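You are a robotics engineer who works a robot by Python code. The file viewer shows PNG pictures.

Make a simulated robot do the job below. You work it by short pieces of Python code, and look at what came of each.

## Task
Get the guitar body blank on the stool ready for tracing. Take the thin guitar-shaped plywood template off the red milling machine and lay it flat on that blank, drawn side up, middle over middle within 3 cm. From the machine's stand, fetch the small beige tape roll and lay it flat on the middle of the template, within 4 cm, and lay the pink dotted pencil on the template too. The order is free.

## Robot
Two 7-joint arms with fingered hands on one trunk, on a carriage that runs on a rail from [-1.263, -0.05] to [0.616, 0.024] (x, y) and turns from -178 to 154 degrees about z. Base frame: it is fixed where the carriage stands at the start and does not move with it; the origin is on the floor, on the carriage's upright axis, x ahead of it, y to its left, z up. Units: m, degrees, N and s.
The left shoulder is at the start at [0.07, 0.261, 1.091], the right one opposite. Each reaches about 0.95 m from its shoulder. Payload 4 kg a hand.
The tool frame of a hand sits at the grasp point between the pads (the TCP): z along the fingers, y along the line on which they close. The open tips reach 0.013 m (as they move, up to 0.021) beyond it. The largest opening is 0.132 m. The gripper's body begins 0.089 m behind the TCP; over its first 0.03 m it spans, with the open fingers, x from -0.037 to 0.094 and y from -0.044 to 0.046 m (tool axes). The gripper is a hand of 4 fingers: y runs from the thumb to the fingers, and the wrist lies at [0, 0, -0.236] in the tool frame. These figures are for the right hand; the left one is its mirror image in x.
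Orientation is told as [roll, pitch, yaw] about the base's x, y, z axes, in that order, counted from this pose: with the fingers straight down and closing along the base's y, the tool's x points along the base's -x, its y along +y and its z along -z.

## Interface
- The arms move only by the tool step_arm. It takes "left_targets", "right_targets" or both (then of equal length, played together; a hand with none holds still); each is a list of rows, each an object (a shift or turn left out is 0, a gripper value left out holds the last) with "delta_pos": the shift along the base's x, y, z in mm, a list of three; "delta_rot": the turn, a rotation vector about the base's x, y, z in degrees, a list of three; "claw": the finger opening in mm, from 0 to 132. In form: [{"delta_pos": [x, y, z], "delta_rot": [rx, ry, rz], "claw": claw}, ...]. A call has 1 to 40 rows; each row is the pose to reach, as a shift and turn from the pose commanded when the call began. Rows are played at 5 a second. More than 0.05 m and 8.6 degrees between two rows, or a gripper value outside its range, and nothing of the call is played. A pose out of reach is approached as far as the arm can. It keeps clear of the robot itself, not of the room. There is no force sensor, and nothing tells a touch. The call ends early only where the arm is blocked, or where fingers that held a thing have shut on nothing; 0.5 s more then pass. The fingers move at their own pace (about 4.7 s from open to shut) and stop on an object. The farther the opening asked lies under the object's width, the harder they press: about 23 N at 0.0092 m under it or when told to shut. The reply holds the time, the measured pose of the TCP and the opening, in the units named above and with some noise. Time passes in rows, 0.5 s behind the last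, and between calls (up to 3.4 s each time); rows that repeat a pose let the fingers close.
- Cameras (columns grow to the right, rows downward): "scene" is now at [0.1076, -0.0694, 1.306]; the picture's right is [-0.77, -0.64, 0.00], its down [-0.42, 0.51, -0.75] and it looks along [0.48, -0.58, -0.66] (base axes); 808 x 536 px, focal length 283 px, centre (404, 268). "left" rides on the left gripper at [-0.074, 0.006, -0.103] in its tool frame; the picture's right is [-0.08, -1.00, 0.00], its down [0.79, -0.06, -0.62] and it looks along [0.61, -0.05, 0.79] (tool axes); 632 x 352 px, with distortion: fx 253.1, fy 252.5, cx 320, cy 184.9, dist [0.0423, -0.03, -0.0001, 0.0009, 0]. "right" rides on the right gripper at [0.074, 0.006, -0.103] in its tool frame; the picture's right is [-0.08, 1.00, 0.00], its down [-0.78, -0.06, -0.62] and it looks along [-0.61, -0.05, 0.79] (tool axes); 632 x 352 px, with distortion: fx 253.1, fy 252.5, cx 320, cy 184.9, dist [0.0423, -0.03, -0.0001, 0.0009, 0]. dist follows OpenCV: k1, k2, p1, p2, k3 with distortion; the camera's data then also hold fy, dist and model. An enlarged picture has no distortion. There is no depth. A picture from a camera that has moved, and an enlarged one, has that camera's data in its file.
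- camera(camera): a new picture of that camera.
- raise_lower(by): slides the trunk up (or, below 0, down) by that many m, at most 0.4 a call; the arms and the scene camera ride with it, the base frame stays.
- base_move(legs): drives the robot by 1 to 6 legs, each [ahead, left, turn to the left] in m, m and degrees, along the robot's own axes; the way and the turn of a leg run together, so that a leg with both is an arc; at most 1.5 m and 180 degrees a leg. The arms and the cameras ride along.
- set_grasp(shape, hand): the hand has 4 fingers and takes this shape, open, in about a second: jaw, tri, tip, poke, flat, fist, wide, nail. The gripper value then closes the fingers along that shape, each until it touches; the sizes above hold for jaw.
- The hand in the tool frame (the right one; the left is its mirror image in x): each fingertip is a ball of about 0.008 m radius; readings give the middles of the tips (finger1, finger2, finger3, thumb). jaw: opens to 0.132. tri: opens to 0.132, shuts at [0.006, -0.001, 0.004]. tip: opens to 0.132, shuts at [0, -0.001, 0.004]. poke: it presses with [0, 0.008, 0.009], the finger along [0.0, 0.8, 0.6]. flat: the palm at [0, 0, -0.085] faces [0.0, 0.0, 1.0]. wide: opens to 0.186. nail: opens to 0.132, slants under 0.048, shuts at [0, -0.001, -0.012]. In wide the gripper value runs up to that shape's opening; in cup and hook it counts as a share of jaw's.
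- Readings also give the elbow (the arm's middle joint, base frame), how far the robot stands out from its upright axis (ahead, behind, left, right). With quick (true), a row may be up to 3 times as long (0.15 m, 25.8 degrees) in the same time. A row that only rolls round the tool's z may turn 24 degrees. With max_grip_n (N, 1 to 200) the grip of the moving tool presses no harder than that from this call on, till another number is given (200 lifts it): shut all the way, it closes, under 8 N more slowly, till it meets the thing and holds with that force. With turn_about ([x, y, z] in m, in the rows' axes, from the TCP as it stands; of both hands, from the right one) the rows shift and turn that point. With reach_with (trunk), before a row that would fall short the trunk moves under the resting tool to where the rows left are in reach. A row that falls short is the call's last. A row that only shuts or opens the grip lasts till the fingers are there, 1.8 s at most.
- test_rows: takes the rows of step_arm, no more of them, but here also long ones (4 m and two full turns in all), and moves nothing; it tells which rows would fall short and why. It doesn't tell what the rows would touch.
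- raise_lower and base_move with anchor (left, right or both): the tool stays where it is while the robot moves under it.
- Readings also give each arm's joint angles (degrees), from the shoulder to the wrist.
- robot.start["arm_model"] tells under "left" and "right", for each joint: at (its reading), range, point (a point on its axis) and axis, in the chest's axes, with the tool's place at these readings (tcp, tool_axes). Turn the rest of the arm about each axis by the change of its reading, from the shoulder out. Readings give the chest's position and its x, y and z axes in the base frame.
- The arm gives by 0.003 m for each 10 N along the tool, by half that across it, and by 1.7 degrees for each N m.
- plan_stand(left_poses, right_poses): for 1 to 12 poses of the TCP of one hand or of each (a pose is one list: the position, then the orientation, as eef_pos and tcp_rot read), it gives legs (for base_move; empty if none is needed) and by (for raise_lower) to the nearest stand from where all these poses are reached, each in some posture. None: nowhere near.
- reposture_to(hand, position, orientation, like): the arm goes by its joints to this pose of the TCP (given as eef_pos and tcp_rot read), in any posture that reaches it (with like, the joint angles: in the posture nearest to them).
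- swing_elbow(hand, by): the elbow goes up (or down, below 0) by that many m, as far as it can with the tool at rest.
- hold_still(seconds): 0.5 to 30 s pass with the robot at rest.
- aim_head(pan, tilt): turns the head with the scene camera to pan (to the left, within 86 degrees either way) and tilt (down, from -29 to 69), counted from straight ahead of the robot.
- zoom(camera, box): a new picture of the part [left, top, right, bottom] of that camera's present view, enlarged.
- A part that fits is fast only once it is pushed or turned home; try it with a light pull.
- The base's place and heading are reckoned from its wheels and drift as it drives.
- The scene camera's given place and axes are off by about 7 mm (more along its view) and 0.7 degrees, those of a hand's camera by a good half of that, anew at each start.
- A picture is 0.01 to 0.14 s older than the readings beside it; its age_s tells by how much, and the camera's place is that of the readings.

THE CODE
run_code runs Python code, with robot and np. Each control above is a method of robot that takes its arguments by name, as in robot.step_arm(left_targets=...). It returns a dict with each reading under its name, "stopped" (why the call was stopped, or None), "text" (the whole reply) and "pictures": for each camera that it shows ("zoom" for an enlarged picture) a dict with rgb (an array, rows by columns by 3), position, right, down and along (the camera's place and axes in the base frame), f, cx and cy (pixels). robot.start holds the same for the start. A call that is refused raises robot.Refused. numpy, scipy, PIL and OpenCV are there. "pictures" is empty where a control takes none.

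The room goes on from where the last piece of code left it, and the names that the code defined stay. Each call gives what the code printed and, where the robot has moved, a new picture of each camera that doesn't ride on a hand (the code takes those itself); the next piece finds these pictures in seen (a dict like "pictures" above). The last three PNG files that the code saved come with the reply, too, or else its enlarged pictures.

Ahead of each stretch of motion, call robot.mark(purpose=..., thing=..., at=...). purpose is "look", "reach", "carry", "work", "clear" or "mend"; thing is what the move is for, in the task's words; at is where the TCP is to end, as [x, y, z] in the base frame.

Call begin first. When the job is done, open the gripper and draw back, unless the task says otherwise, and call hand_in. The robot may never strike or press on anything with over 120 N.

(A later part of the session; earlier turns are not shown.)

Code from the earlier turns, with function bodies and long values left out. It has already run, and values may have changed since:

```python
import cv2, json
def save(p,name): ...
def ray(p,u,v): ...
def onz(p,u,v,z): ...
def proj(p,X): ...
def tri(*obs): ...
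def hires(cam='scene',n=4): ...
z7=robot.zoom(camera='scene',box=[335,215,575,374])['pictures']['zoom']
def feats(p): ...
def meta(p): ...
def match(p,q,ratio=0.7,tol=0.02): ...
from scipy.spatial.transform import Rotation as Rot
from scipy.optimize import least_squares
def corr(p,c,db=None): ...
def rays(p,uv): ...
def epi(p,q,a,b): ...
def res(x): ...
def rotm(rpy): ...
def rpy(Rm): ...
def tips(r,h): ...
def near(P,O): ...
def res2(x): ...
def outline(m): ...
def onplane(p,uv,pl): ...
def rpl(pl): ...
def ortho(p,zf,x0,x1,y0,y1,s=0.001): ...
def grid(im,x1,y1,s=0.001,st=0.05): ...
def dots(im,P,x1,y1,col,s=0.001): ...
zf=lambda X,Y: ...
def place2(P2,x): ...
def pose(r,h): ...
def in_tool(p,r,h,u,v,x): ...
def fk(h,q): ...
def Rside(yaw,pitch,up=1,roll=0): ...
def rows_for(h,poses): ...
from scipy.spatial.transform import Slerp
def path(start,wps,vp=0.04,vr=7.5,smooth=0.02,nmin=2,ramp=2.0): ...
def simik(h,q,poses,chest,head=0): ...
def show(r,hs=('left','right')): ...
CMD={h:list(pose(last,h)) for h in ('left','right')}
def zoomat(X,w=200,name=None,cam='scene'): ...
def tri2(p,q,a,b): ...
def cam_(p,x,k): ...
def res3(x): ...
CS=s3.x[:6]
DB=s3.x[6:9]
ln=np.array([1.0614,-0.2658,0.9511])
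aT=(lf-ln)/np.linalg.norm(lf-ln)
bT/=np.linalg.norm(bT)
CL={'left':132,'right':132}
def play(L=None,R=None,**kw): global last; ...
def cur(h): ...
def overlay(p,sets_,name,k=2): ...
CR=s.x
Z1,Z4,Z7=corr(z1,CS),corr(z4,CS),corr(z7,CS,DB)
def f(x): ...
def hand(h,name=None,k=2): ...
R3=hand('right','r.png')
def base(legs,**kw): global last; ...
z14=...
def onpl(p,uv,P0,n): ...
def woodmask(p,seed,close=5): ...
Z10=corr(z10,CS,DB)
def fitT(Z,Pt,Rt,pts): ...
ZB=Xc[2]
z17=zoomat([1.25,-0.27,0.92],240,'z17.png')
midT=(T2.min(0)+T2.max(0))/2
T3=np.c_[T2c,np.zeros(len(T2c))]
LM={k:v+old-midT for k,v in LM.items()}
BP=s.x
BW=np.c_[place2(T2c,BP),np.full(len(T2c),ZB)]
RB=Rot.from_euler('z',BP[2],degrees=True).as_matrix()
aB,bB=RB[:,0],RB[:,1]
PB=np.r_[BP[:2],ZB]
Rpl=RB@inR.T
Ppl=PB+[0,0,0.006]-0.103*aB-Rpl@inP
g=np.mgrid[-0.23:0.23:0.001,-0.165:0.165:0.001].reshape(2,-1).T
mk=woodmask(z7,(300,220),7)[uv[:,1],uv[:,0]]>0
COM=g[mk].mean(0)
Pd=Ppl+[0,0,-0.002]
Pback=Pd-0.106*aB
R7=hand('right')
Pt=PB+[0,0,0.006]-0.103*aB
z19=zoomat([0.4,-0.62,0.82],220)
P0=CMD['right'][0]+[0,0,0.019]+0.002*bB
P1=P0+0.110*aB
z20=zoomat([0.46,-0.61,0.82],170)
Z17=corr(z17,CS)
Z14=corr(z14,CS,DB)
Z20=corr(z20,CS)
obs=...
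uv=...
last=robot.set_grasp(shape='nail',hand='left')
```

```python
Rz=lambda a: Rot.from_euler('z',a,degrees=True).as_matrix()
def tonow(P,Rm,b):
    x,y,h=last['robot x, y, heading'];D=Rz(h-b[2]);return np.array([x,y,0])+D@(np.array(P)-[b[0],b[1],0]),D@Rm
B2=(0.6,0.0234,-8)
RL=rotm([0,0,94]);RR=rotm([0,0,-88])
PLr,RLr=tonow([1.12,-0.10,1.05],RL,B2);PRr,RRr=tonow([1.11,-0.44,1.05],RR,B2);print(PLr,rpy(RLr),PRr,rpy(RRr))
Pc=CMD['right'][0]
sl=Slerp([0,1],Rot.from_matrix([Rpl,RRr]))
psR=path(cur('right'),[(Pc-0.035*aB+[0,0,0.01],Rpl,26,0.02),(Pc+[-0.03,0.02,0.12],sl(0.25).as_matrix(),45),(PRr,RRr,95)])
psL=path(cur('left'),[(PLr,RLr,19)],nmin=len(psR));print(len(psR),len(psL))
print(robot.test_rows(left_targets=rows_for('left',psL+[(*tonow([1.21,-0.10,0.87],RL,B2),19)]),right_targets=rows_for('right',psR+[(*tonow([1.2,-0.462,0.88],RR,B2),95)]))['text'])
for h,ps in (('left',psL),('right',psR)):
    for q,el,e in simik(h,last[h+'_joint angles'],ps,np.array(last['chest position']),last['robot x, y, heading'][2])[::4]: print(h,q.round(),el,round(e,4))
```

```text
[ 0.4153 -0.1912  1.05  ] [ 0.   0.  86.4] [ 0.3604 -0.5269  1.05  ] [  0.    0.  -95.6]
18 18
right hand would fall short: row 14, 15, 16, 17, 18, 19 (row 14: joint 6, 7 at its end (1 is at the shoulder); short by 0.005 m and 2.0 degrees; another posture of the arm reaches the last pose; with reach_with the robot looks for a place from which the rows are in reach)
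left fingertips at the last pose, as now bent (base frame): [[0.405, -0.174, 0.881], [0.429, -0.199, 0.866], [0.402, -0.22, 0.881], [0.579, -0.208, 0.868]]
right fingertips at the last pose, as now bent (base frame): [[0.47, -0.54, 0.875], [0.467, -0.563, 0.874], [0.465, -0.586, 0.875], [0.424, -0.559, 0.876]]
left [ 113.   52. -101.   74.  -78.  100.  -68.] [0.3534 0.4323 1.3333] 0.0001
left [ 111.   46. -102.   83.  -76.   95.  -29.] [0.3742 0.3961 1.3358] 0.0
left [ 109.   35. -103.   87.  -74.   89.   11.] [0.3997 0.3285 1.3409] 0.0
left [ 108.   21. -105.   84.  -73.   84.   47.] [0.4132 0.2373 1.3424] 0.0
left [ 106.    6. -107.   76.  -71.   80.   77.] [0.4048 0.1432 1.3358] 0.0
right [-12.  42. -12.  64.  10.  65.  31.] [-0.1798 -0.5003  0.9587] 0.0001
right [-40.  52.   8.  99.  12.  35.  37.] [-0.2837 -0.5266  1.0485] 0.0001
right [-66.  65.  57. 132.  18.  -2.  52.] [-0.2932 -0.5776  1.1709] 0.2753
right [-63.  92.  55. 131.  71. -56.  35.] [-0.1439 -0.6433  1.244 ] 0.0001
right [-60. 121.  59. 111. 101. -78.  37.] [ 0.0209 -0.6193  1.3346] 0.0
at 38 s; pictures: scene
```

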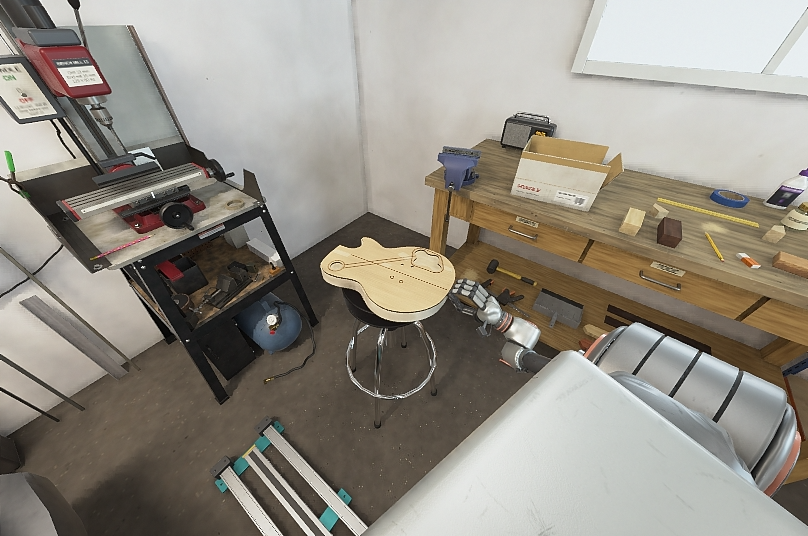

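```python
RR=rotm([0,0,20]);PRr,RRr=tonow([1.13,-0.44,1.05],RR,B2);sl=Slerp([0,1],Rot.from_matrix([Rpl,RRr]))
psR=path(cur('right'),[(Pc-0.035*aB+[0,0,0.01],Rpl,26,0.02),(Pc+[-0.03,0.02,0.12],sl(0.2).as_matrix(),45),(PRr,RRr,92)])
psL=path(cur('left'),[(PLr,RLr,19)],nmin=len(psR));print(len(psR),len(psL))
print(robot.test_rows(left_targets=rows_for('left',psL+[(*tonow([1.21,-0.10,0.86],RL,B2),19)]),right_targets=rows_for('right',psR+[(*tonow([1.2,-0.462,0.88],RR,B2),92)]))['text'])
for q,el,e in simik('right',last['right_joint angles'],psR,np.array(last['chest position']),last['robot x, y, heading'][2])[::2]: print(q.round(),el,round(e,4))
print([np.round(P,3) for P,_,_ in psR[::2]])
```

```text
22 22
right hand would fall short: row 23 (row 23: joint 1, 2 at its end (1 is at the shoulder); short by 0.044 m and 0.0 degrees; another posture of the arm reaches the last pose; with reach_with the robot looks for a place from which the rows are in reach)
left fingertips at the last pose, as now bent (base frame): [[0.405, -0.174, 0.871], [0.429, -0.199, 0.856], [0.402, -0.22, 0.871], [0.579, -0.208, 0.858]]
right fingertips at the last pose, as now bent (base frame): [[0.42, -0.546, 0.875], [0.443, -0.542, 0.874], [0.465, -0.537, 0.875], [0.452, -0.584, 0.876]]
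[-12.  42. -12.  64.  10.  65.  31.] [-0.1795 -0.5002  0.9585] 0.0001
[-18.  45.  -9.  70.  10.  64.  31.] [-0.2087 -0.5085  0.9769] 0.0
[-29.  55.  -1.  83.   7.  56.  32.] [-0.2439 -0.5452  1.0375] 0.0
[-41.  65.   9.  92.   2.  50.  35.] [-0.2516 -0.5818  1.1077] 0.0
[-48.  75.  16.  95.  -5.  46.  39.] [-0.2277 -0.6106  1.1603] 0.0
[-55.  83.  26.  95. -18.  45.  48.] [-0.1963 -0.629   1.2003] 0.0
[-56.  90.  33.  93. -34.  48.  62.] [-0.1581 -0.6406  1.2299] 0.0
[-54.  99.  34.  92. -46.  53.  71.] [-0.1094 -0.6461  1.2672] 0.0
[-51. 111.  34.  90. -52.  58.  77.] [-0.052  -0.639   1.3132] 0.0
[-51. 123.  33.  87. -56.  63.  79.] [ 0.0092 -0.6158  1.3576] 0.0
[-51. 133.  32.  83. -58.  68.  80.] [ 0.061  -0.5841  1.388 ] 0.0
[array([ 0.253, -0.645,  0.837]), array([ 0.228, -0.648,  0.854]), array([ 0.226, -0.636,  0.909]), array([ 0.233, -0.622,  0.957]), array([ 0.254, -0.608,  0.972]), array([ 0.275, -0.595,  0.985]), array([ 0.296, -0.582,  0.998]), array([ 0.317, -0.569,  1.011]), array([ 0.338, -0.556,  1.024]), array([ 0.359, -0.543,  1.037]), array([ 0.378, -0.531,  1.048])]
at 38 s; pictures: scene
```

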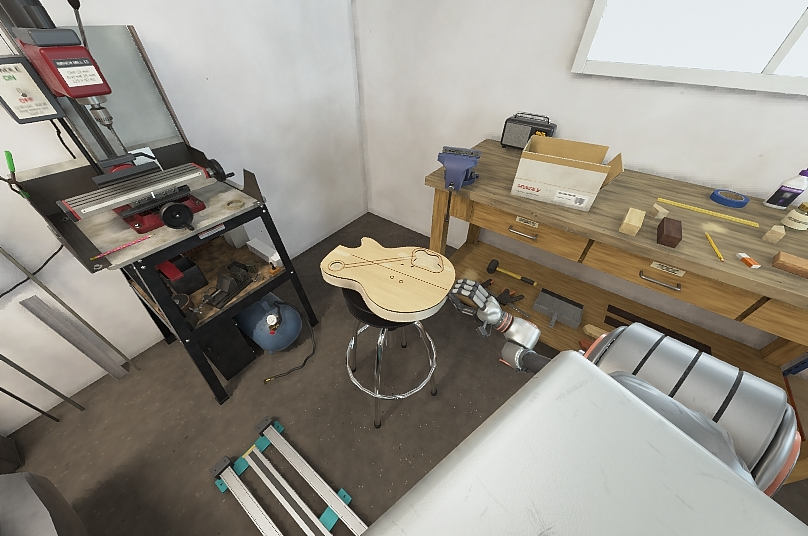

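```python
RR=rotm([0,0,-88]);PRr,RRr=tonow([1.12,-0.44,1.05],RR,B2)
ch=np.array(last['chest position']);hd=last['robot x, y, heading'][2]
ql=simik('right',[65,60,-65,80,80,-90,50],[(PRr,RRr)]*3,ch,hd)[-1];print(ql)
print(simik('right',ql[0],path((PRr,RRr,0),[(*tonow([1.2,-0.462,0.88],RR,B2),0)]),ch,hd)[-1])
sl=Slerp([0,1],Rot.from_matrix([Rpl,RRr]))
wp=[(Pc-0.035*aB+[0,0,0.01],Rpl,26,0.02),(Pc+[-0.02,0.03,0.14],sl(0.2).as_matrix(),45)]
psR=path(cur('right'),wp)
q0=simik('right',last['right_joint angles'],psR,ch,hd)[-1][0];print(q0)
jp=[]
for s_ in np.linspace(0,1,9)[1:]:
    p,Rm,pts=fk('right',q0+(ql[0]-q0)*s_);jp.append((ch+Rz(hd)@p,Rot.from_matrix(Rz(hd)@Rm).as_matrix(),45+50*s_));print(jp[-1][0],jp[-1][1][:,2],ch+Rz(hd)@pts[5])
psJ=path(cur('right'),wp+jp);print(len(psJ))
print(robot.test_rows(right_targets=rows_for('right',psJ+[(*tonow([1.2,-0.462,0.88],RR,B2),92),(*tonow([1.1,-0.3,0.82],RR,B2),92)]))['text'])
```

```text
(array([  75.2282,   56.4298,  -63.1554,  107.0488,   86.2728, -106.1347,
         38.1678]), array([ 0.0506, -0.6185,  1.1965]), np.float64(0.00017437973044528995))
(array([ 65.4519,  44.4972, -70.717 ,  81.5065,  72.7146, -88.9489,
        24.2154]), array([ 0.1034, -0.5762,  1.1317]), np.float64(0.00019233652502634449))
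[-49.8667  55.2275  19.6568 112.9694  11.0481  21.7595  42.5621]
[ 0.2968 -0.6357  0.9533] [ 0.9887  0.0152 -0.1494] [ 0.0631 -0.6393  0.9886]
[ 0.3535 -0.6331  0.9325] [ 0.9611 -0.0199 -0.2755] [ 0.1264 -0.6284  0.9975]
[ 0.4026 -0.6103  0.9198] [ 0.9031  0.0177 -0.429 ] [ 0.1892 -0.6144  1.0212]
[ 0.4366 -0.5762  0.9191] [ 0.8028  0.0919 -0.5892] [ 0.2469 -0.5979  1.0583]
[ 0.4499 -0.5426  0.9312] [ 0.6524  0.1567 -0.7415] [ 0.2957 -0.5797  1.1064]
[ 0.4413 -0.5204  0.9562] [ 0.4569  0.172  -0.8727] [ 0.3333 -0.561   1.1624]
[ 0.4132 -0.5156  0.9952] [ 0.2327  0.1176 -0.9654] [ 0.3582 -0.5434  1.2233]
[ 0.3702 -0.5283  1.05  ] [-0.0001 -0.0003 -1.    ] [ 0.3702 -0.5282  1.2863]
21
every row is in reach
right fingertips at the last pose, as now bent (base frame): [[0.392, -0.367, 0.815], [0.389, -0.389, 0.814], [0.387, -0.412, 0.815], [0.346, -0.385, 0.816]]
at 38 s; pictures: scene
```

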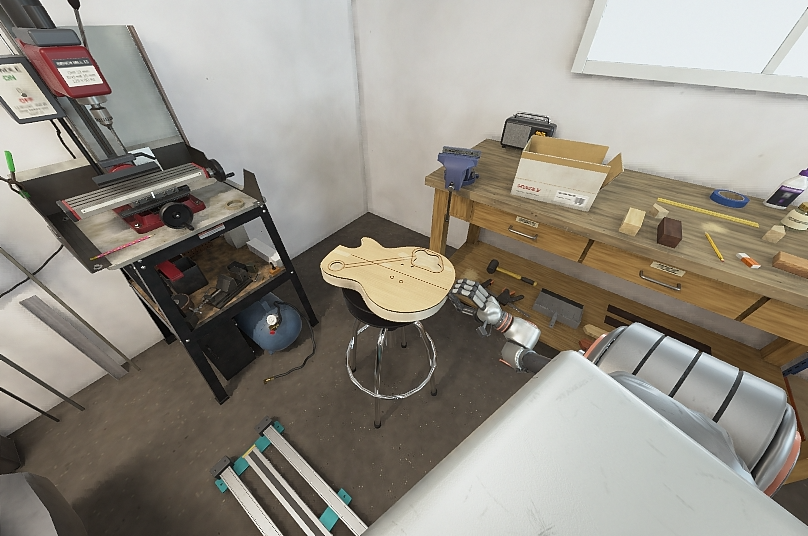

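```python
cands=[]
for Pm,fr in [([0.30,-0.56,1.01],0.2),([0.33,-0.53,1.02],0.15),([0.33,-0.55,1.02],0.3)]:
    wp=[(Pc-0.035*aB+[0,0,0.01],Rpl,26,0.02),(Pc+[-0.025,0.02,0.10],sl(0.08).as_matrix(),35),(np.array(Pm),sl(fr).as_matrix(),48)]
    q0=simik('right',last['right_joint angles'],path(cur('right'),wp),ch,hd)[-1][0]
    jp=[]
    for s_ in np.linspace(0,1,9)[1:]:
        p,Rm,pts=fk('right',q0+(ql[0]-q0)*s_);jp.append((ch+Rz(hd)@p,Rot.from_matrix(Rz(hd)@Rm).as_matrix(),48+46*s_))
    for w in (0,0.6):
        jp2=[((1-w)*P+w*(np.array(Pm)+(PRr-Pm)*(i+1)/8),Rm,c) for i,(P,Rm,c) in enumerate(jp)];jp2[-1]=(PRr,RRr,94)
        ps=path(cur('right'),wp+jp2);cands.append(ps)
        print(Pm,fr,w,q0.round(),len(ps),min(p[0][2] for p in jp2),max(p[0][0] for p in jp2),simik('right',last['right_joint angles'],ps,ch,hd)[-1][0].round())
        print('   ',robot.test_rows(right_targets=rows_for('right',ps+[(*tonow([1.2,-0.462,0.88],RR,B2),92),(*tonow([1.1,-0.3,0.82],RR,B2),92)]))['text'].split('\n')[0])
```

```text
[0.3, -0.56, 1.01] 0.2 0 [-37.  55.  11. 122.  11.   6.  42.] 22 0.9475142613675169 0.44937698025753475 [  68.   54.  -53.  107.   83. -112.   38.]
    every row is in reach
[0.3, -0.56, 1.01] 0.2 0.6 [-37.  55.  11. 122.  11.   6.  42.] 22 0.996127640939442 0.3862150100601036 [  65.   52.  -48.  107.   80. -115.   37.]
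    every row is in reach
[0.33, -0.53, 1.02] 0.15 0 [-27.  50.   3. 122.   9.   4.  38.] 24 0.9641789335352156 0.47006181624871873 [  69.   54.  -54.  107.   83. -111.   38.]
    every row is in reach
[0.33, -0.53, 1.02] 0.15 0.6 [-27.  50.   3. 122.   9.   4.  38.] 24 1.0066715734140863 0.39979978765978774 [  66.   52.  -49.  107.   81. -114.   37.]
    every row is in reach
[0.33, -0.55, 1.02] 0.3 0 [-34.  66.  10. 127.  13. -10.  50.] 22 0.9509440698750928 0.41991913463190905 [  66.   53.  -50.  107.   81. -114.   37.]
    every row is in reach
[0.33, -0.55, 1.02] 0.3 0.6 [-34.  66.  10. 127.  13. -10.  50.] 22 1.0013776279500373 0.38152954732149824 [  64.   52.  -47.  107.   80. -115.   37.]
    every row is in reach
at 38 s; pictures: scene
```

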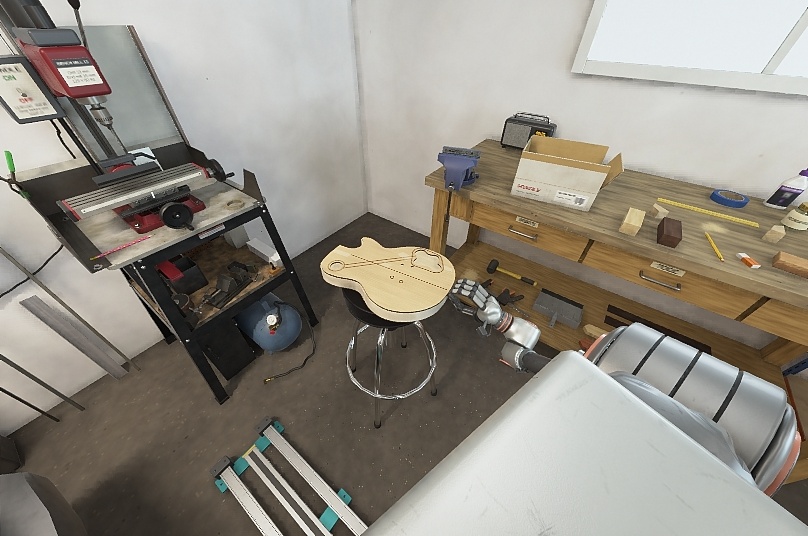

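```python
psR=cands[1];psL=path(cur('left'),[(PLr,RLr,19)],nmin=len(psR))
robot.mark(purpose='reach',thing='small beige tape roll and pink dotted pencil',at=[1.198,-0.462,0.885])
play(L=psL,R=psR);print(last['left_fingertips'])
def leg_to(x,hd_,gain=1.0):
    x0,y0,h0=last['robot x, y, heading'];d=Rz(-h0)@np.array([1,0.0394,0])*(x-x0)*gain;return [float(d[0]),float(d[1]),float(hd_-h0)]
if not last['stopped'] and np.linalg.norm(np.array(last['right_eef_pos'])-PRr)<0.01 and np.linalg.norm(np.array(last['left_eef_pos'])-PLr)<0.01:
    base([leg_to(0.612,-8)])
    last=robot.aim_head(pan=-16,tilt=45)
    z21=zoomat([1.2,-0.26,0.92],380,'z21.png')
    L1=hand('left','l.png');R9=hand('right','r.png')
```

```text
t 43.3 stopped None base [-0.0838, -0.0001, -15.6] chest [-0.0841, -0.0035, 1.2407]
left [0.4144, -0.1916, 1.0519] [0.4, -0.1, 86.3] gap 0.0201 q [106.1, 5.5, -106.7, 75.6, -70.1, 80.2, 78.0] elbow [0.4045, 0.137, 1.336]
right [0.3693, -0.5296, 1.0497] [0.0, 0.0, -95.2] gap 0.0919 q [69.2, 54.3, -54.6, 107.1, 83.4, -110.7, 37.6] elbow [0.0543, -0.6125, 1.1722]
[[-0.0235, 0.1006, -0.0116], [0.0002, 0.0149, -0.0121], [0.0234, 0.1006, -0.0109], [-0.0001, -0.021, -0.0123]]
t 46.9 stopped None base [0.6048, 0.0251, -8.8] chest [0.6051, 0.0226, 1.2408]
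left [1.1239, -0.1018, 1.051] [0.6, -0.1, 93.2] gap 0.0176 q [106.0, 5.5, -106.7, 75.5, -70.1, 80.2, 77.8] elbow [1.0703, 0.2249, 1.337]
right [1.1192, -0.4429, 1.0495] [-0.1, 0.0, -88.5] gap 0.0919 q [69.2, 54.3, -54.5, 106.9, 83.3, -110.8, 37.5] elbow [0.8181, -0.5651, 1.1728]
at 48 s; pictures: scene, z21.png, l.png, r.png
```

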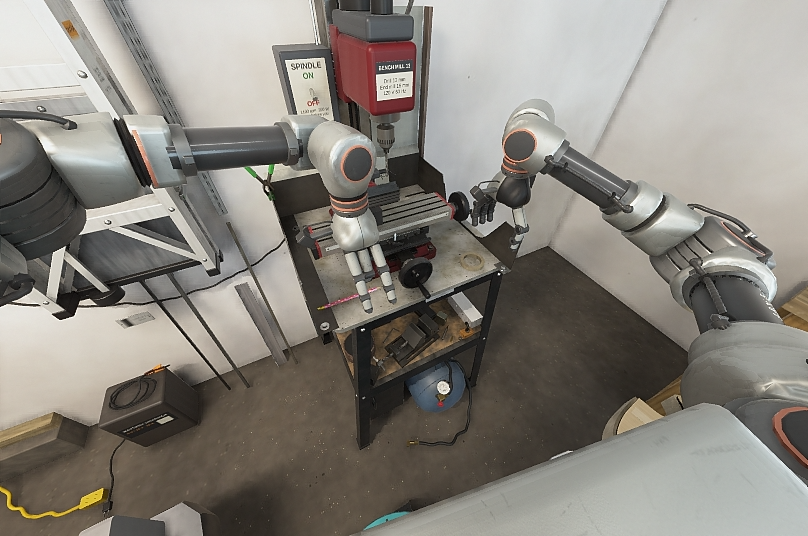

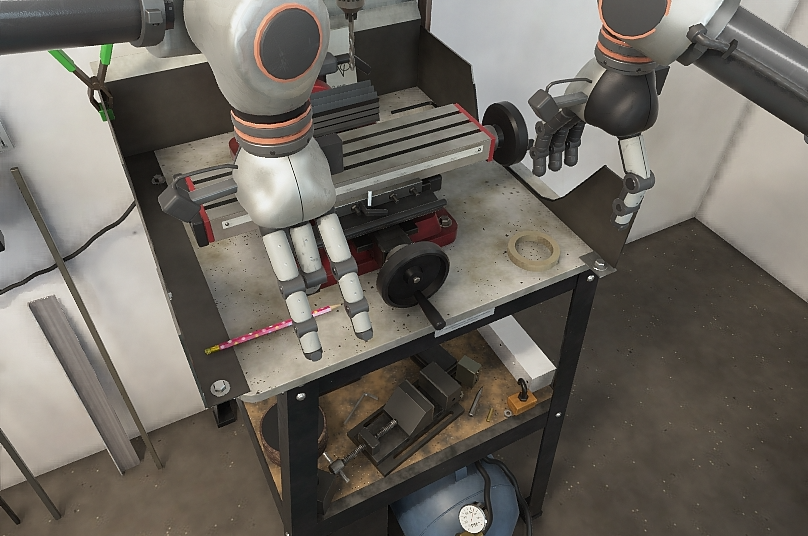

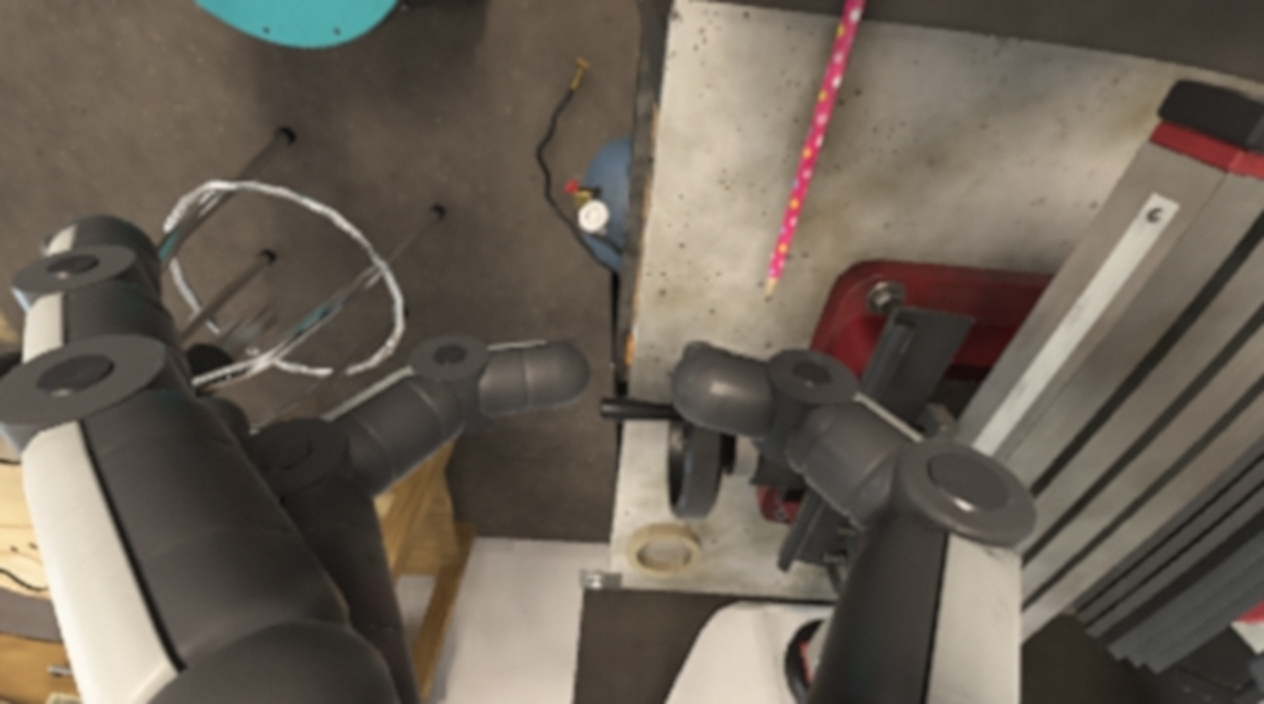

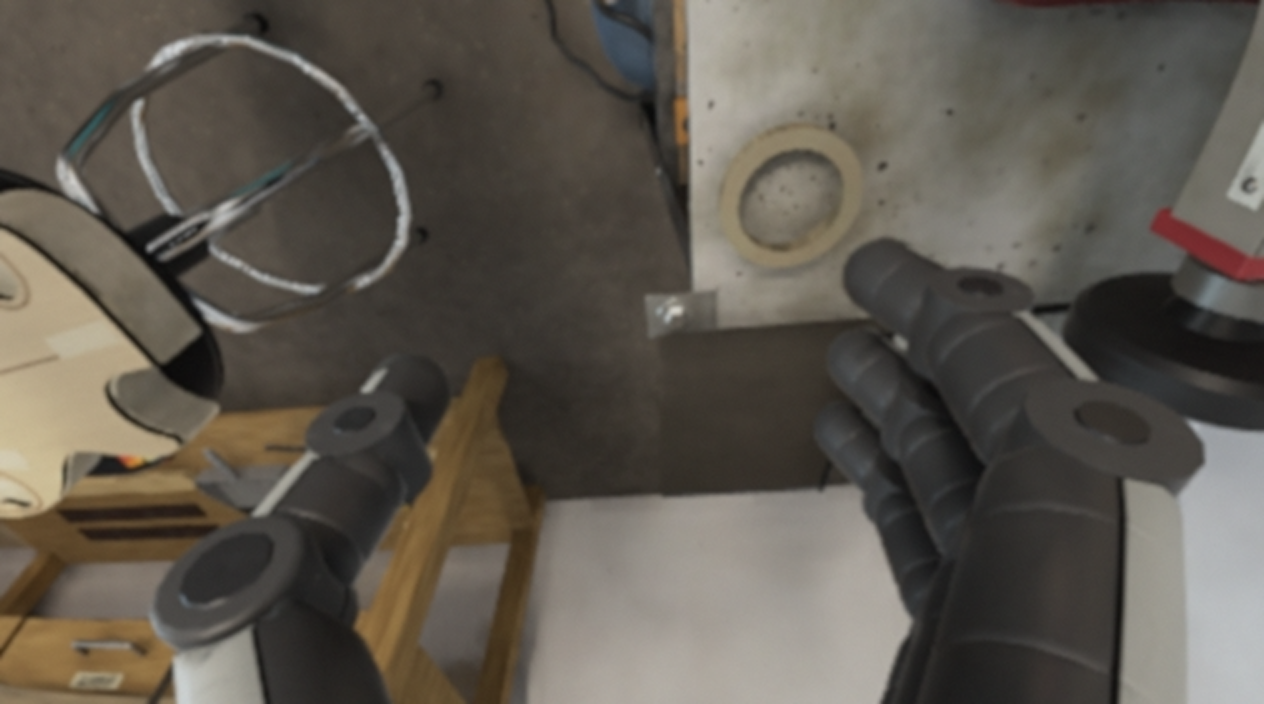

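```python
rdy=last
z22=zoomat([1.2,-0.10,0.9],135,'z22.png');z23=zoomat([1.2,-0.45,0.9],135,'z23.png')
overlay(L1,[(tips(last,'left'),(0,255,0),0.008),([[1.2189,-0.1812,0.8698],[1.2818,-0.0677,0.9928],[1.1188,-0.2714,0.8892],[1.1387,-0.5337,0.8756]],(0,255,255),0.004)],'l.png')
```

```text
at 48 s; pictures: z22.png, z23.png, l.png
```

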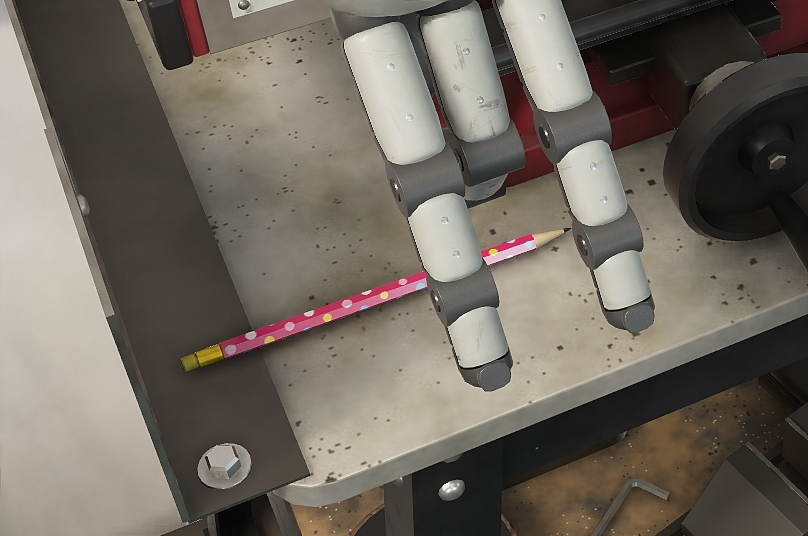

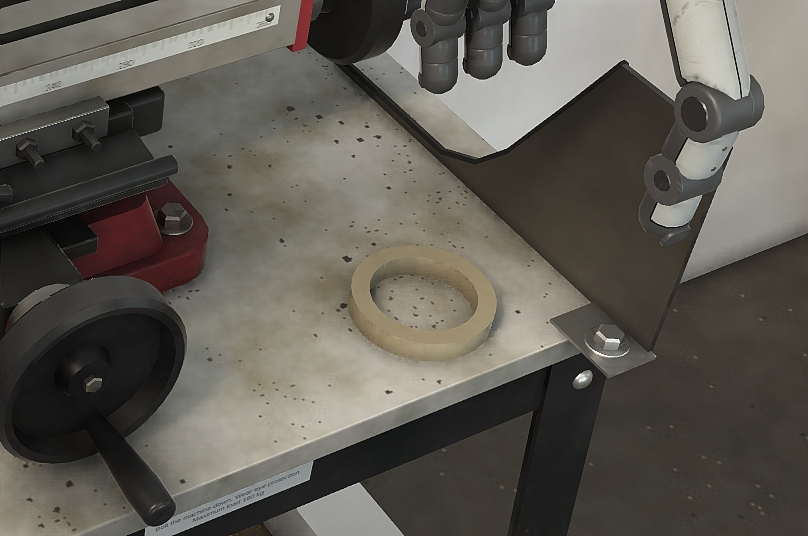

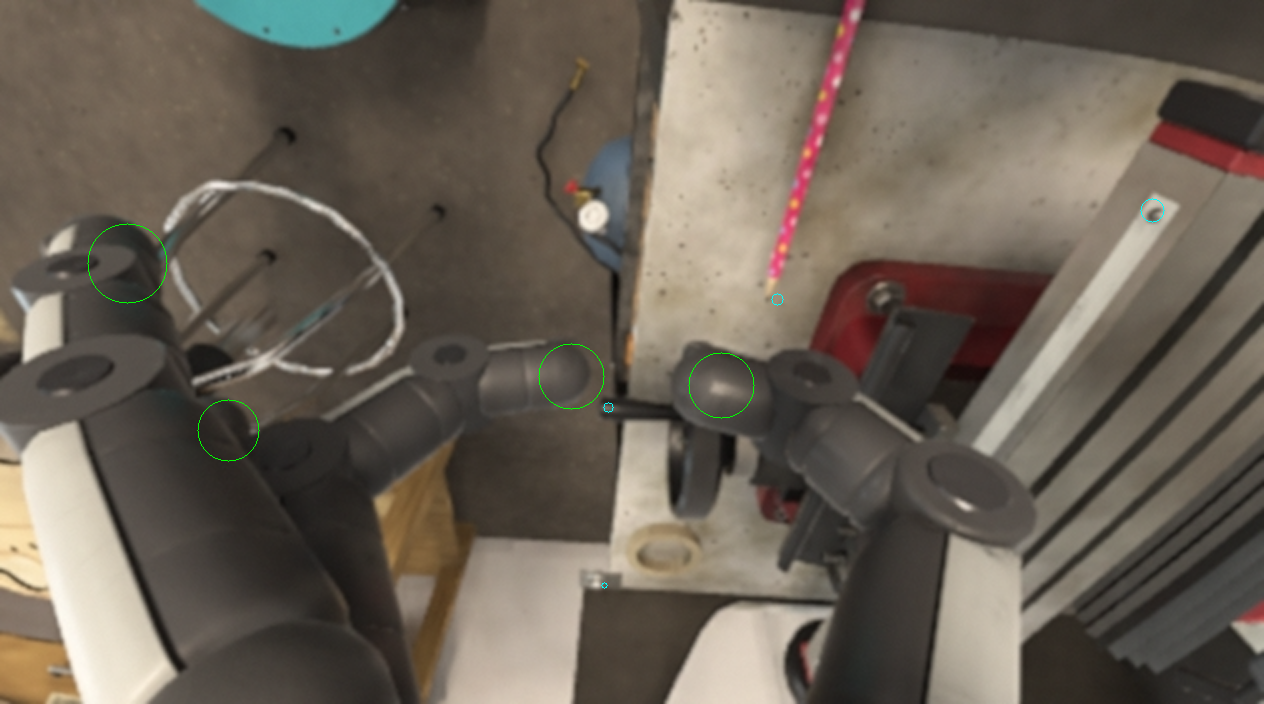

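```python
Z22,Z23=corr(z22,CS),corr(z23,CS);C9=corr(R9,CR)
print('boltR',tri((Z23,607,334),(C9,672/2,312/2)),tri((Z23,607,334),(Z4,729,421)))
print('screwR',tri((Z23,269,17),(C9,1249/2,185/2)),tri((Z23,269,17),(Z7,535,182)))
Xtip=tri((Z22,571,229),(Z4,288,405),(Z7,313,344));Xend=tri((Z22,182,364),(Z4,72,415),(Z7,118,358));Xcr=tri((Z23,158,510),(Z4,423,430),(Z7,443,381));Xsl=tri((Z22,243,4),(Z7,183,203),(Z4,144,250));Xbr=tri((Z23,607,334),(C9,672/2,312/2),(Z4,729,421))
print(Xtip,Xend,Xcr,Xsl,Xbr)
tl=tips(last,'left')
Xs=np.array([tl[0],tl[1],tl[3],Xtip[0],Xcr[0],Xsl[0],Xbr[0]]);uv=np.array([(110,258),(556,374),(705,385),(767,303),(604,408),(1153,214),(596,578)])/2
sg=np.array([3,1.5,1.5,1,1,2,1])[:,None]
s=least_squares(lambda c: np.r_[((proj(corr(L1,c),Xs)-uv)/sg).ravel(),c[:3]/0.4,c[3:]/[0.004,0.004,0.007]],np.zeros(6),x_scale=[1,1,1,.01,.01,.01]);CLf=s.x;print(CLf,s.fun.round(1))
CL1=corr(L1,CLf)
print('tip',tri((Z22,571,229),(CL1,767/2,303/2)))
ob=[(Z23,[(351,281),(365,257),(405,244),(450,252),(483,274),(497,300),(480,330),(440,344),(400,336),(365,311)]),(C9,np.array([(722,205),(738,160),(790,125),(835,132),(862,175),(850,225),(815,256),(775,267),(737,248)])/2)]
def f(x): return np.concatenate([np.linalg.norm(onpl(p,uv,x[:3],np.array([0,0,1.]))-x[:3],axis=1)-x[3] for p,uv in ob])
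s=least_squares(f,[1.2,-0.46,0.88,0.036]);TP=s.x;print('tape',TP,abs(s.fun).max())
for z in (0.864,0.867,0.870,0.873): print(z,[round(np.linalg.norm(onz(Z23,u,v,z)[:2]-TP[:2]),4) for u,v in [(430,362),(395,355),(370,340)]])
for z in (0.872,0.875): print(z,[onz(Z22,u,v,z) for u,v in [(182,364),(300,322),(400,288),(534,241)]],[onz(CL1,u/2,v/2,z) for u,v in [(855,2),(815,135),(775,277)]])
print('left fin',[ (lambda o,d:o+d*(0.009-o[1])/d[1])(*ray(Z22,u,v)) for u,v in [(184,520)]],onz(Z22,188,520,0.872),onz(Z22,114,315,1.0),onz(Z22,50,128,1.0))
print('thumb knuckle',in_tool(CL1,last,'left',968/2,487/2,-0.013),'cam',in_tool(corr(z21,CS),last,'left',160,200,-0.094))
```

```text
boltR (array([ 1.1339, -0.5254,  0.8834]), [0.0012, 0.0012]) (array([ 1.1401, -0.5343,  0.8745]), [0.0004, 0.0004])
screwR (array([ 1.2971, -0.4167,  0.9967]), [0.0012, 0.0012]) (array([ 1.3085, -0.4263,  0.986 ]), [0.0008, 0.0008])
(array([ 1.2128, -0.181 ,  0.8743]), [0.0002, 0.0006, 0.0007]) (array([ 1.2073, -0.002 ,  0.8765]), [0.0005, 0.0006, 0.0002]) (array([ 1.1226, -0.2729,  0.887 ]), [0.0004, 0.0005, 0.0009]) (array([ 1.2917, -0.0685,  0.9879]), [0.0001, 0.0005, 0.0005]) (array([ 1.1353, -0.53  ,  0.8775]), [0.0024, 0.0021, 0.0014])
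[-0.289   0.1216 -0.3984  0.0034 -0.0004 -0.0005] [ 0.3  0.2 -0.1  0.3  0.1  0.  -1.6 -0.9  1.7 -1.5  0.2  0.1 -0.2  2.
 -0.7  0.3 -1.   0.9 -0.1 -0.1]
tip (array([ 1.2154, -0.1822,  0.8723]), [0.0008, 0.0008])
tape [ 1.1951 -0.4598  0.8847  0.0359] 0.002468035666150774
0.864 [np.float64(0.0291), np.float64(0.0277), np.float64(0.0279)]
0.867 [np.float64(0.0319), np.float64(0.0307), np.float64(0.0303)]
0.87 [np.float64(0.0348), np.float64(0.0338), np.float64(0.0328)]
0.873 [np.float64(0.0377), np.float64(0.0369), np.float64(0.0354)]
0.872 [array([ 1.2111, -0.0015,  0.872 ]), array([ 1.2128, -0.0535,  0.872 ]), array([ 1.2134, -0.0991,  0.872 ]), array([ 1.2151, -0.1635,  0.872 ])] [array([ 1.209 , -0.0273,  0.872 ]), array([ 1.2109, -0.0829,  0.872 ]), array([ 1.2154, -0.1646,  0.872 ])]
0.875 [array([ 1.2086, -0.0016,  0.875 ]), array([ 1.2103, -0.0532,  0.875 ]), array([ 1.2109, -0.0987,  0.875 ]), array([ 1.2126, -0.1627,  0.875 ])] [array([ 1.208 , -0.0273,  0.875 ]), array([ 1.2099, -0.0823,  0.875 ]), array([ 1.2143, -0.1631,  0.875 ])]
left fin [array([1.0493, 0.009 , 0.9944])] [1.1341 0.0132 0.872 ] [1.1354 0.0127 1.    ] [1.2362 0.0173 1.    ]
thumb knuckle [-0.013  -0.0567 -0.0501] cam [-0.094  -0.0531 -0.0837]
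at 48 s; pictures: none, as the robot has not moved
```

```python
print(last['right_fingertips'],last['left_fingertips'])
RL=rotm([0,0,91.5]);RR=rotm([0,0,-88.5])
PLh=np.array([1.207,-0.097,0.892]);PRh=np.array([1.198,-0.461,0.915])
robot.mark(purpose='reach',thing='small beige tape roll and pink dotted pencil',at=[1.198,-0.461,0.885])
psL=path(cur('left'),[([1.18,-0.099,0.97],RL,19),([1.195,-0.098,0.915],RL,19,0.02),(PLh,RL,19,0.012)],vp=0.03)
psR=path(cur('right'),[([1.19,-0.455,0.97],RR,94),(PRh,RR,94,0.015)],vp=0.03,nmin=len(psL))
play(L=psL,R=psR);hov=last
print(last['right_fingertips'],last['left_fingertips'])
L2=hand('left');R10=hand('right');z24=zoomat([1.2,-0.26,0.92],330,'z24.png')
an=np.linspace(0,2*np.pi,40);ring=np.c_[np.cos(an),np.sin(an),0*an]
overlay(corr(L2,CLf),[(tips(last,'left'),(0,255,0),0.008),(np.linspace([1.209,-0.002,0.8755],[1.215,-0.182,0.873],19),(0,255,255),0.0008)],'l.png')
overlay(corr(R10,CR),[(tips(last,'right'),(0,255,0),0.008),(ring*0.036+[1.198,-0.462,0.882],(0,255,255),0.0008)],'r.png')
```

```text
[[0.0231, 0.0551, 0.0056], [-0.0002, 0.0548, 0.0059], [-0.0231, 0.0547, 0.0059], [-0.0006, -0.0553, 0.0045]] [[-0.0228, 0.1025, -0.0127], [0.0008, 0.0166, -0.011], [0.0239, 0.1024, -0.0121], [-0.0005, -0.0189, -0.0128]]
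t 50.7 stopped None base [0.6018, 0.0248, -8.6] chest [0.6028, 0.0257, 1.2392]
left [1.2044, -0.098, 0.8918] [-0.1, 0.0, 91.2] gap 0.0176 q [89.8, 1.1, -112.7, 54.9, -76.7, 71.3, 61.7] elbow [1.076, 0.1962, 1.225]
right [1.1963, -0.4614, 0.9171] [0.0, 0.0, -88.5] gap 0.0919 q [67.5, 45.3, -68.4, 84.5, 73.9, -93.4, 25.6] elbow [0.8595, -0.529, 1.1407]
[[0.0231, 0.0551, 0.0056], [-0.0002, 0.0548, 0.0059], [-0.0231, 0.0547, 0.0059], [-0.0006, -0.0553, 0.0045]] [[-0.0228, 0.1025, -0.0127], [0.0008, 0.0166, -0.011], [0.0239, 0.1024, -0.0121], [-0.0005, -0.0189, -0.0128]]
at 51 s; pictures: scene, z24.png, l.png, r.png
```

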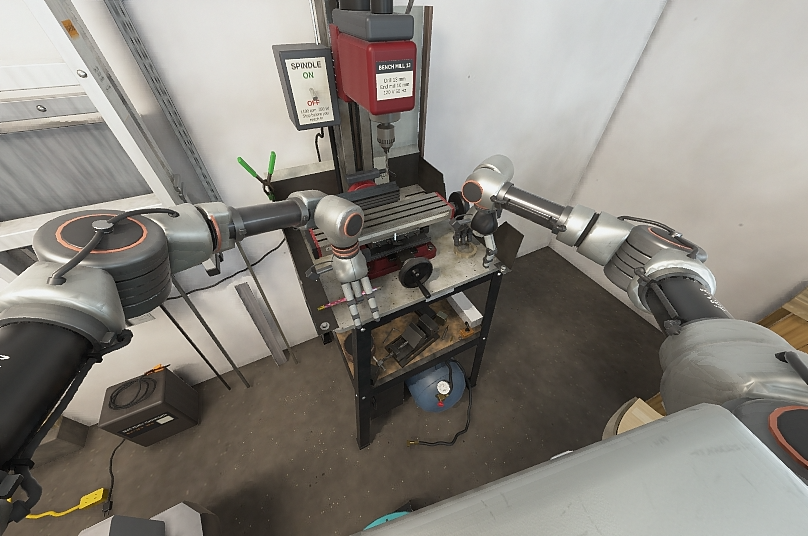

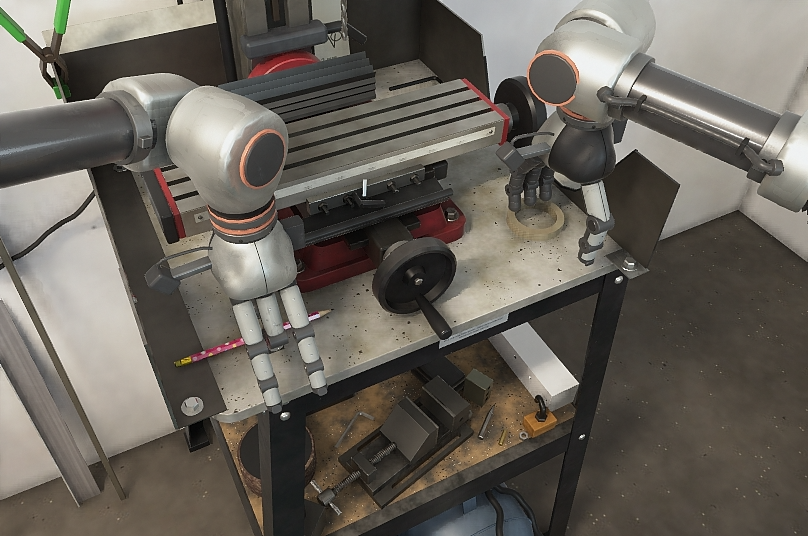

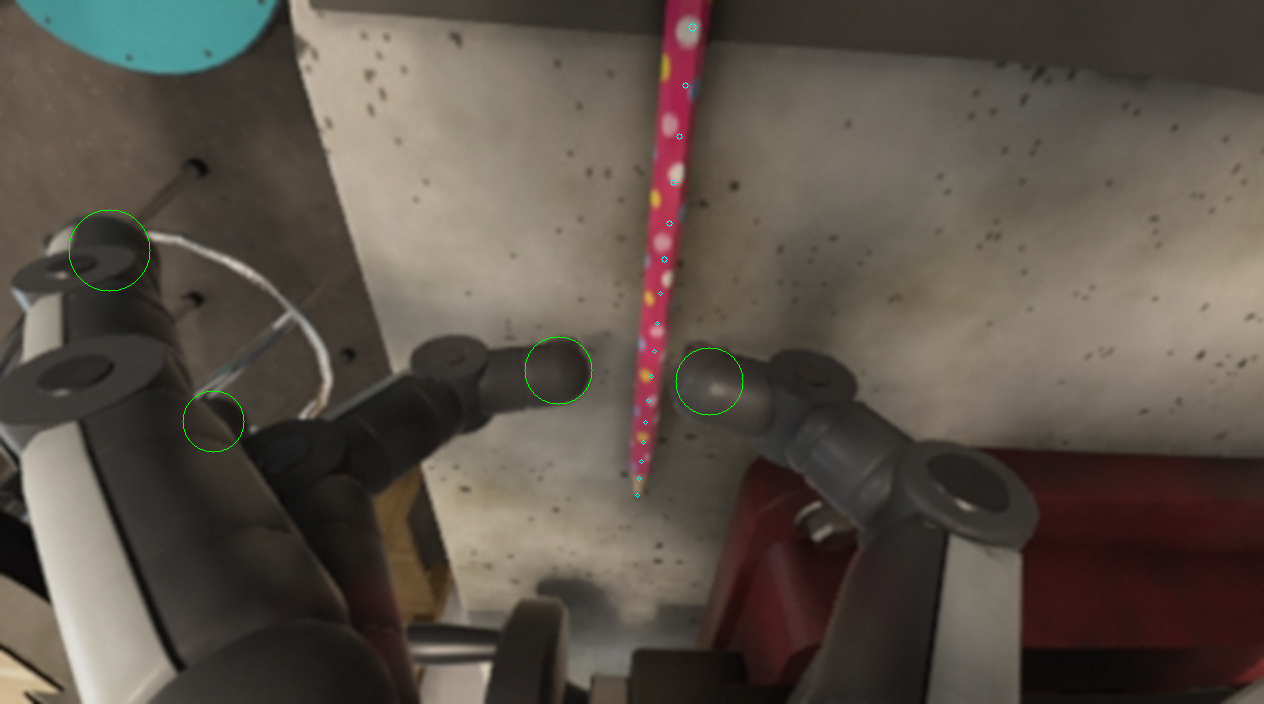

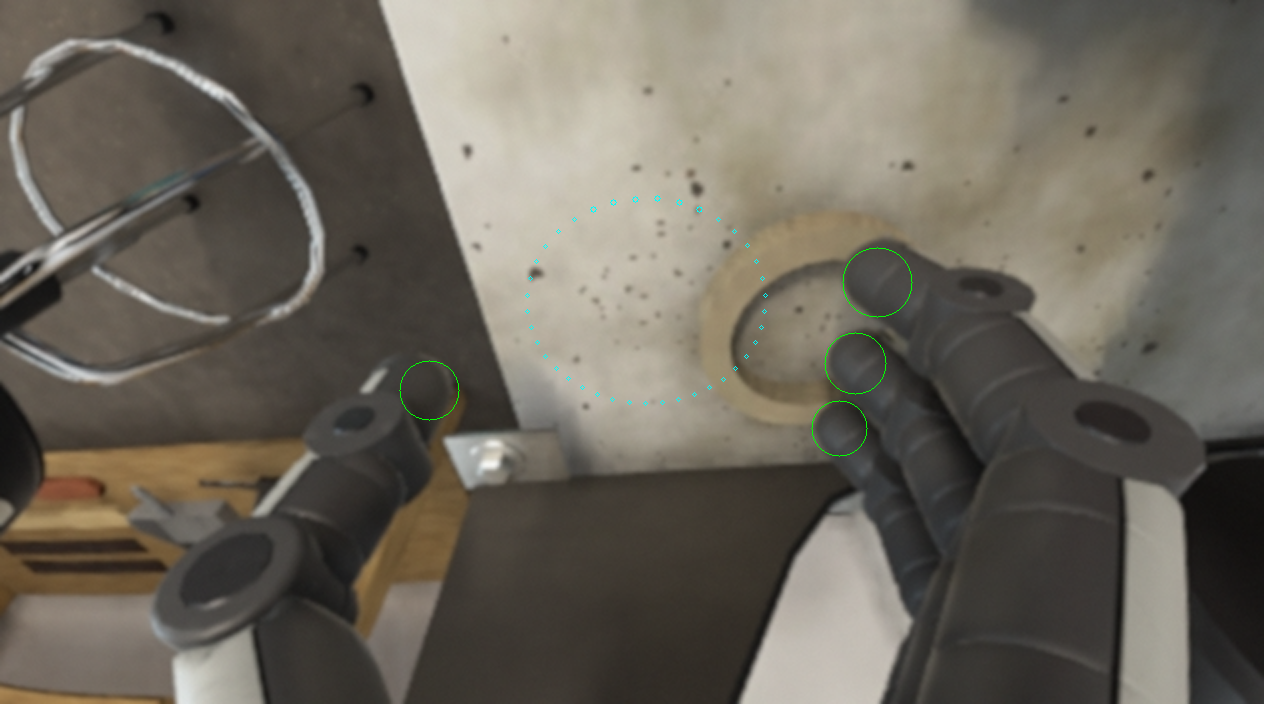

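```python
C10=corr(R10,CR);CL2=corr(L2,CLf);Z24=corr(z24,CS)
z25=zoomat([1.25,-0.46,0.93],135,'z25.png');Z25=corr(z25,CS)
uv=np.array([(700,330),(712,280),(750,236),(800,215),(850,212),(890,226),(712,382),(745,412),(790,425)])/2
Xr=onpl(C10,uv,np.array([0,0,0.883]),np.array([0,0,1.]))
s=least_squares(lambda x: np.linalg.norm(Xr[:,:2]-x[:2],axis=1)-x[2],[1.25,-0.46,0.036]);print('tape',s.x,abs(s.fun).max())
print('specks right')
for a,b in [((710,104),(467,151)),((830,129),(697,189)),((883,165),(0,0)),((949,112),(907,166)),((1161,66),(0,0))]:
    if b[0]: print(tri((C9,a[0]/2,a[1]/2),(C10,b[0]/2,b[1]/2)))
def planez(p,q,box,zs):
    out=[]
    for z in zs:
        A,B=[cv2.cvtColor(ortho(c,z,*box,0.0005),cv2.COLOR_RGB2GRAY).astype(np.float32) for c in (p,q)]
        A,B=[cv2.GaussianBlur(I,(0,0),2)-cv2.GaussianBlur(I,(0,0),8) for I in (A,B)]
        r=cv2.matchTemplate(A,B[8:-8,:],cv2.TM_CCOEFF_NORMED);out.append((round(float(r.max()),2),round(z,4),int(r.argmax())-8))
    return sorted(out)[-3:]
print('left',planez(CL1,CL2,(1.225,1.30,-0.10,-0.04),np.arange(0.855,0.885,0.001)),planez(CL1,CL2,(1.14,1.2,-0.10,-0.04),np.arange(0.855,0.885,0.001)))
print('tip',tri((CL1,767/2,303/2),(CL2,637/2,499/2)),tri((Z22,571,229),(CL2,637/2,499/2)))
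print('table end',tri((C9,1152/2,228/2),(Z23,306,49)),'wheel front',onz(C9,1063/2,335/2,0.96),onz(C9,1180/2,265/2,0.96))
```

```text
tape [ 1.2509 -0.4697  0.0382] 0.0021846590721827513
specks right
(array([ 1.1534, -0.4138,  0.8752]), [0.0005, 0.0005])
(array([ 1.2135, -0.4278,  0.8721]), [0.0002, 0.0002])
(array([ 1.2637, -0.4206,  0.8833]), [0.0, 0.0])
left [(0.78, np.float64(0.875), 2), (0.79, np.float64(0.873), 2), (0.79, np.float64(0.874), 2)] [(0.85, np.float64(0.874), 3), (0.85, np.float64(0.875), 4), (0.85, np.float64(0.876), 5)]
tip (array([ 1.2149, -0.1816,  0.875 ]), [0.0001, 0.0001]) (array([ 1.2143, -0.1816,  0.8741]), [0.0009, 0.0009])
table end (array([ 1.2996, -0.4423,  0.9702]), [0.0023, 0.0023]) wheel front [ 1.3016 -0.4958  0.96  ] [ 1.3331 -0.4632  0.96  ]
at 51 s; pictures: z25.png
```

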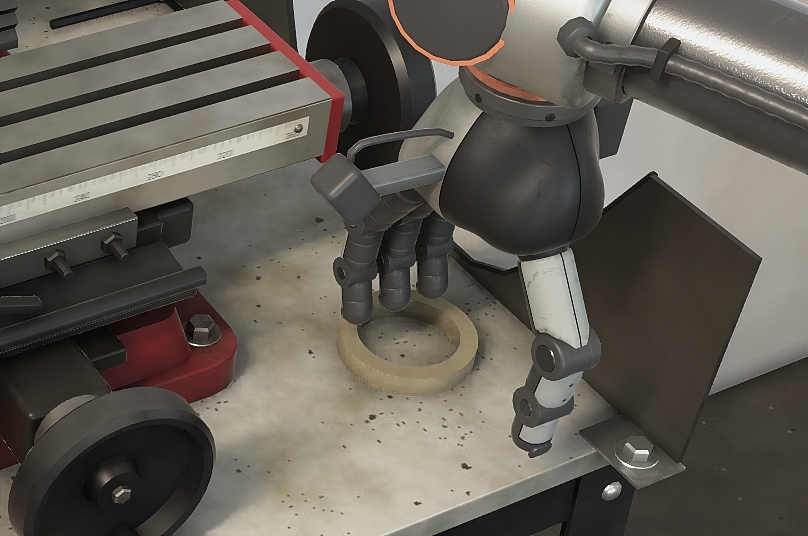

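```python
ob=[(Z25,[(338,330),(350,352),(380,370),(420,378),(460,368),(478,343),(470,318),(450,303)]),(C10,uv)]
def f(x): return np.concatenate([np.linalg.norm(onpl(p,uv,x[:3],np.array([0,0,1.]))-x[:3],axis=1)-x[3] for p,uv in ob])
s=least_squares(f,[1.25,-0.46,0.88,0.036]);TP=s.x;print('tape',TP,abs(s.fun).max())
assert np.linalg.norm(TP[:3]-[1.248,-0.467,0.885])<0.005
PRg=np.array([1.2255,-0.467,0.8845]);PLg=np.array([1.2125,-0.097,0.867])
robot.mark(purpose='reach',thing='small beige tape roll and pink dotted pencil',at=[float(v) for v in PRg])
psR=[(PRh+([1.2255,-0.467,0.905]-PRh)*s_**1.6,RR,min(132,94+46*s_)) for s_ in np.linspace(0,1,10)[1:]]
psR+=path(psR[-1],[(PRg,RR,132)],vp=0.008)
psL=path(cur('left'),[(PLg+[0,0,0.014],RL,19),(PLg,RL,19)],vp=0.005,nmin=len(psR))
play(L=psL,R=psR)
print(tips(last,'right'),tips(last,'left'))
L3=hand('left','l.png');R11=hand('right','r.png');z26=zoomat([1.25,-0.46,0.93],135,'z26.png')
```

```text
tape [ 1.2479 -0.4672  0.8878  0.0363] 0.0025375238642222978
t 54.1 stopped None base [0.6018, 0.0248, -8.6] chest [0.6028, 0.0255, 1.2392]
left [1.2071, -0.0988, 0.8691] [-0.2, 0.0, 91.2] gap 0.0176 q [87.4, 0.2, -113.2, 52.0, -77.4, 70.0, 60.2] elbow [1.0769, 0.1855, 1.2112]
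right [1.2253, -0.4685, 0.8851] [0.0, 0.0, -88.5] gap 0.1319 q [67.1, 39.8, -69.4, 73.3, 71.8, -90.0, 20.2] elbow [0.8823, -0.5042, 1.1338]
[[ 1.2995 -0.4436  0.8793]
 [ 1.2993 -0.466   0.8798]
 [ 1.3005 -0.4897  0.8804]
 [ 1.1485 -0.4713  0.882 ]] [[ 1.1041 -0.0782  0.8814]
 [ 1.1905 -0.0999  0.88  ]
 [ 1.1052 -0.1248  0.8808]
 [ 1.2259 -0.0979  0.882 ]]
at 54 s; pictures: scene, l.png, r.png, z26.png
```

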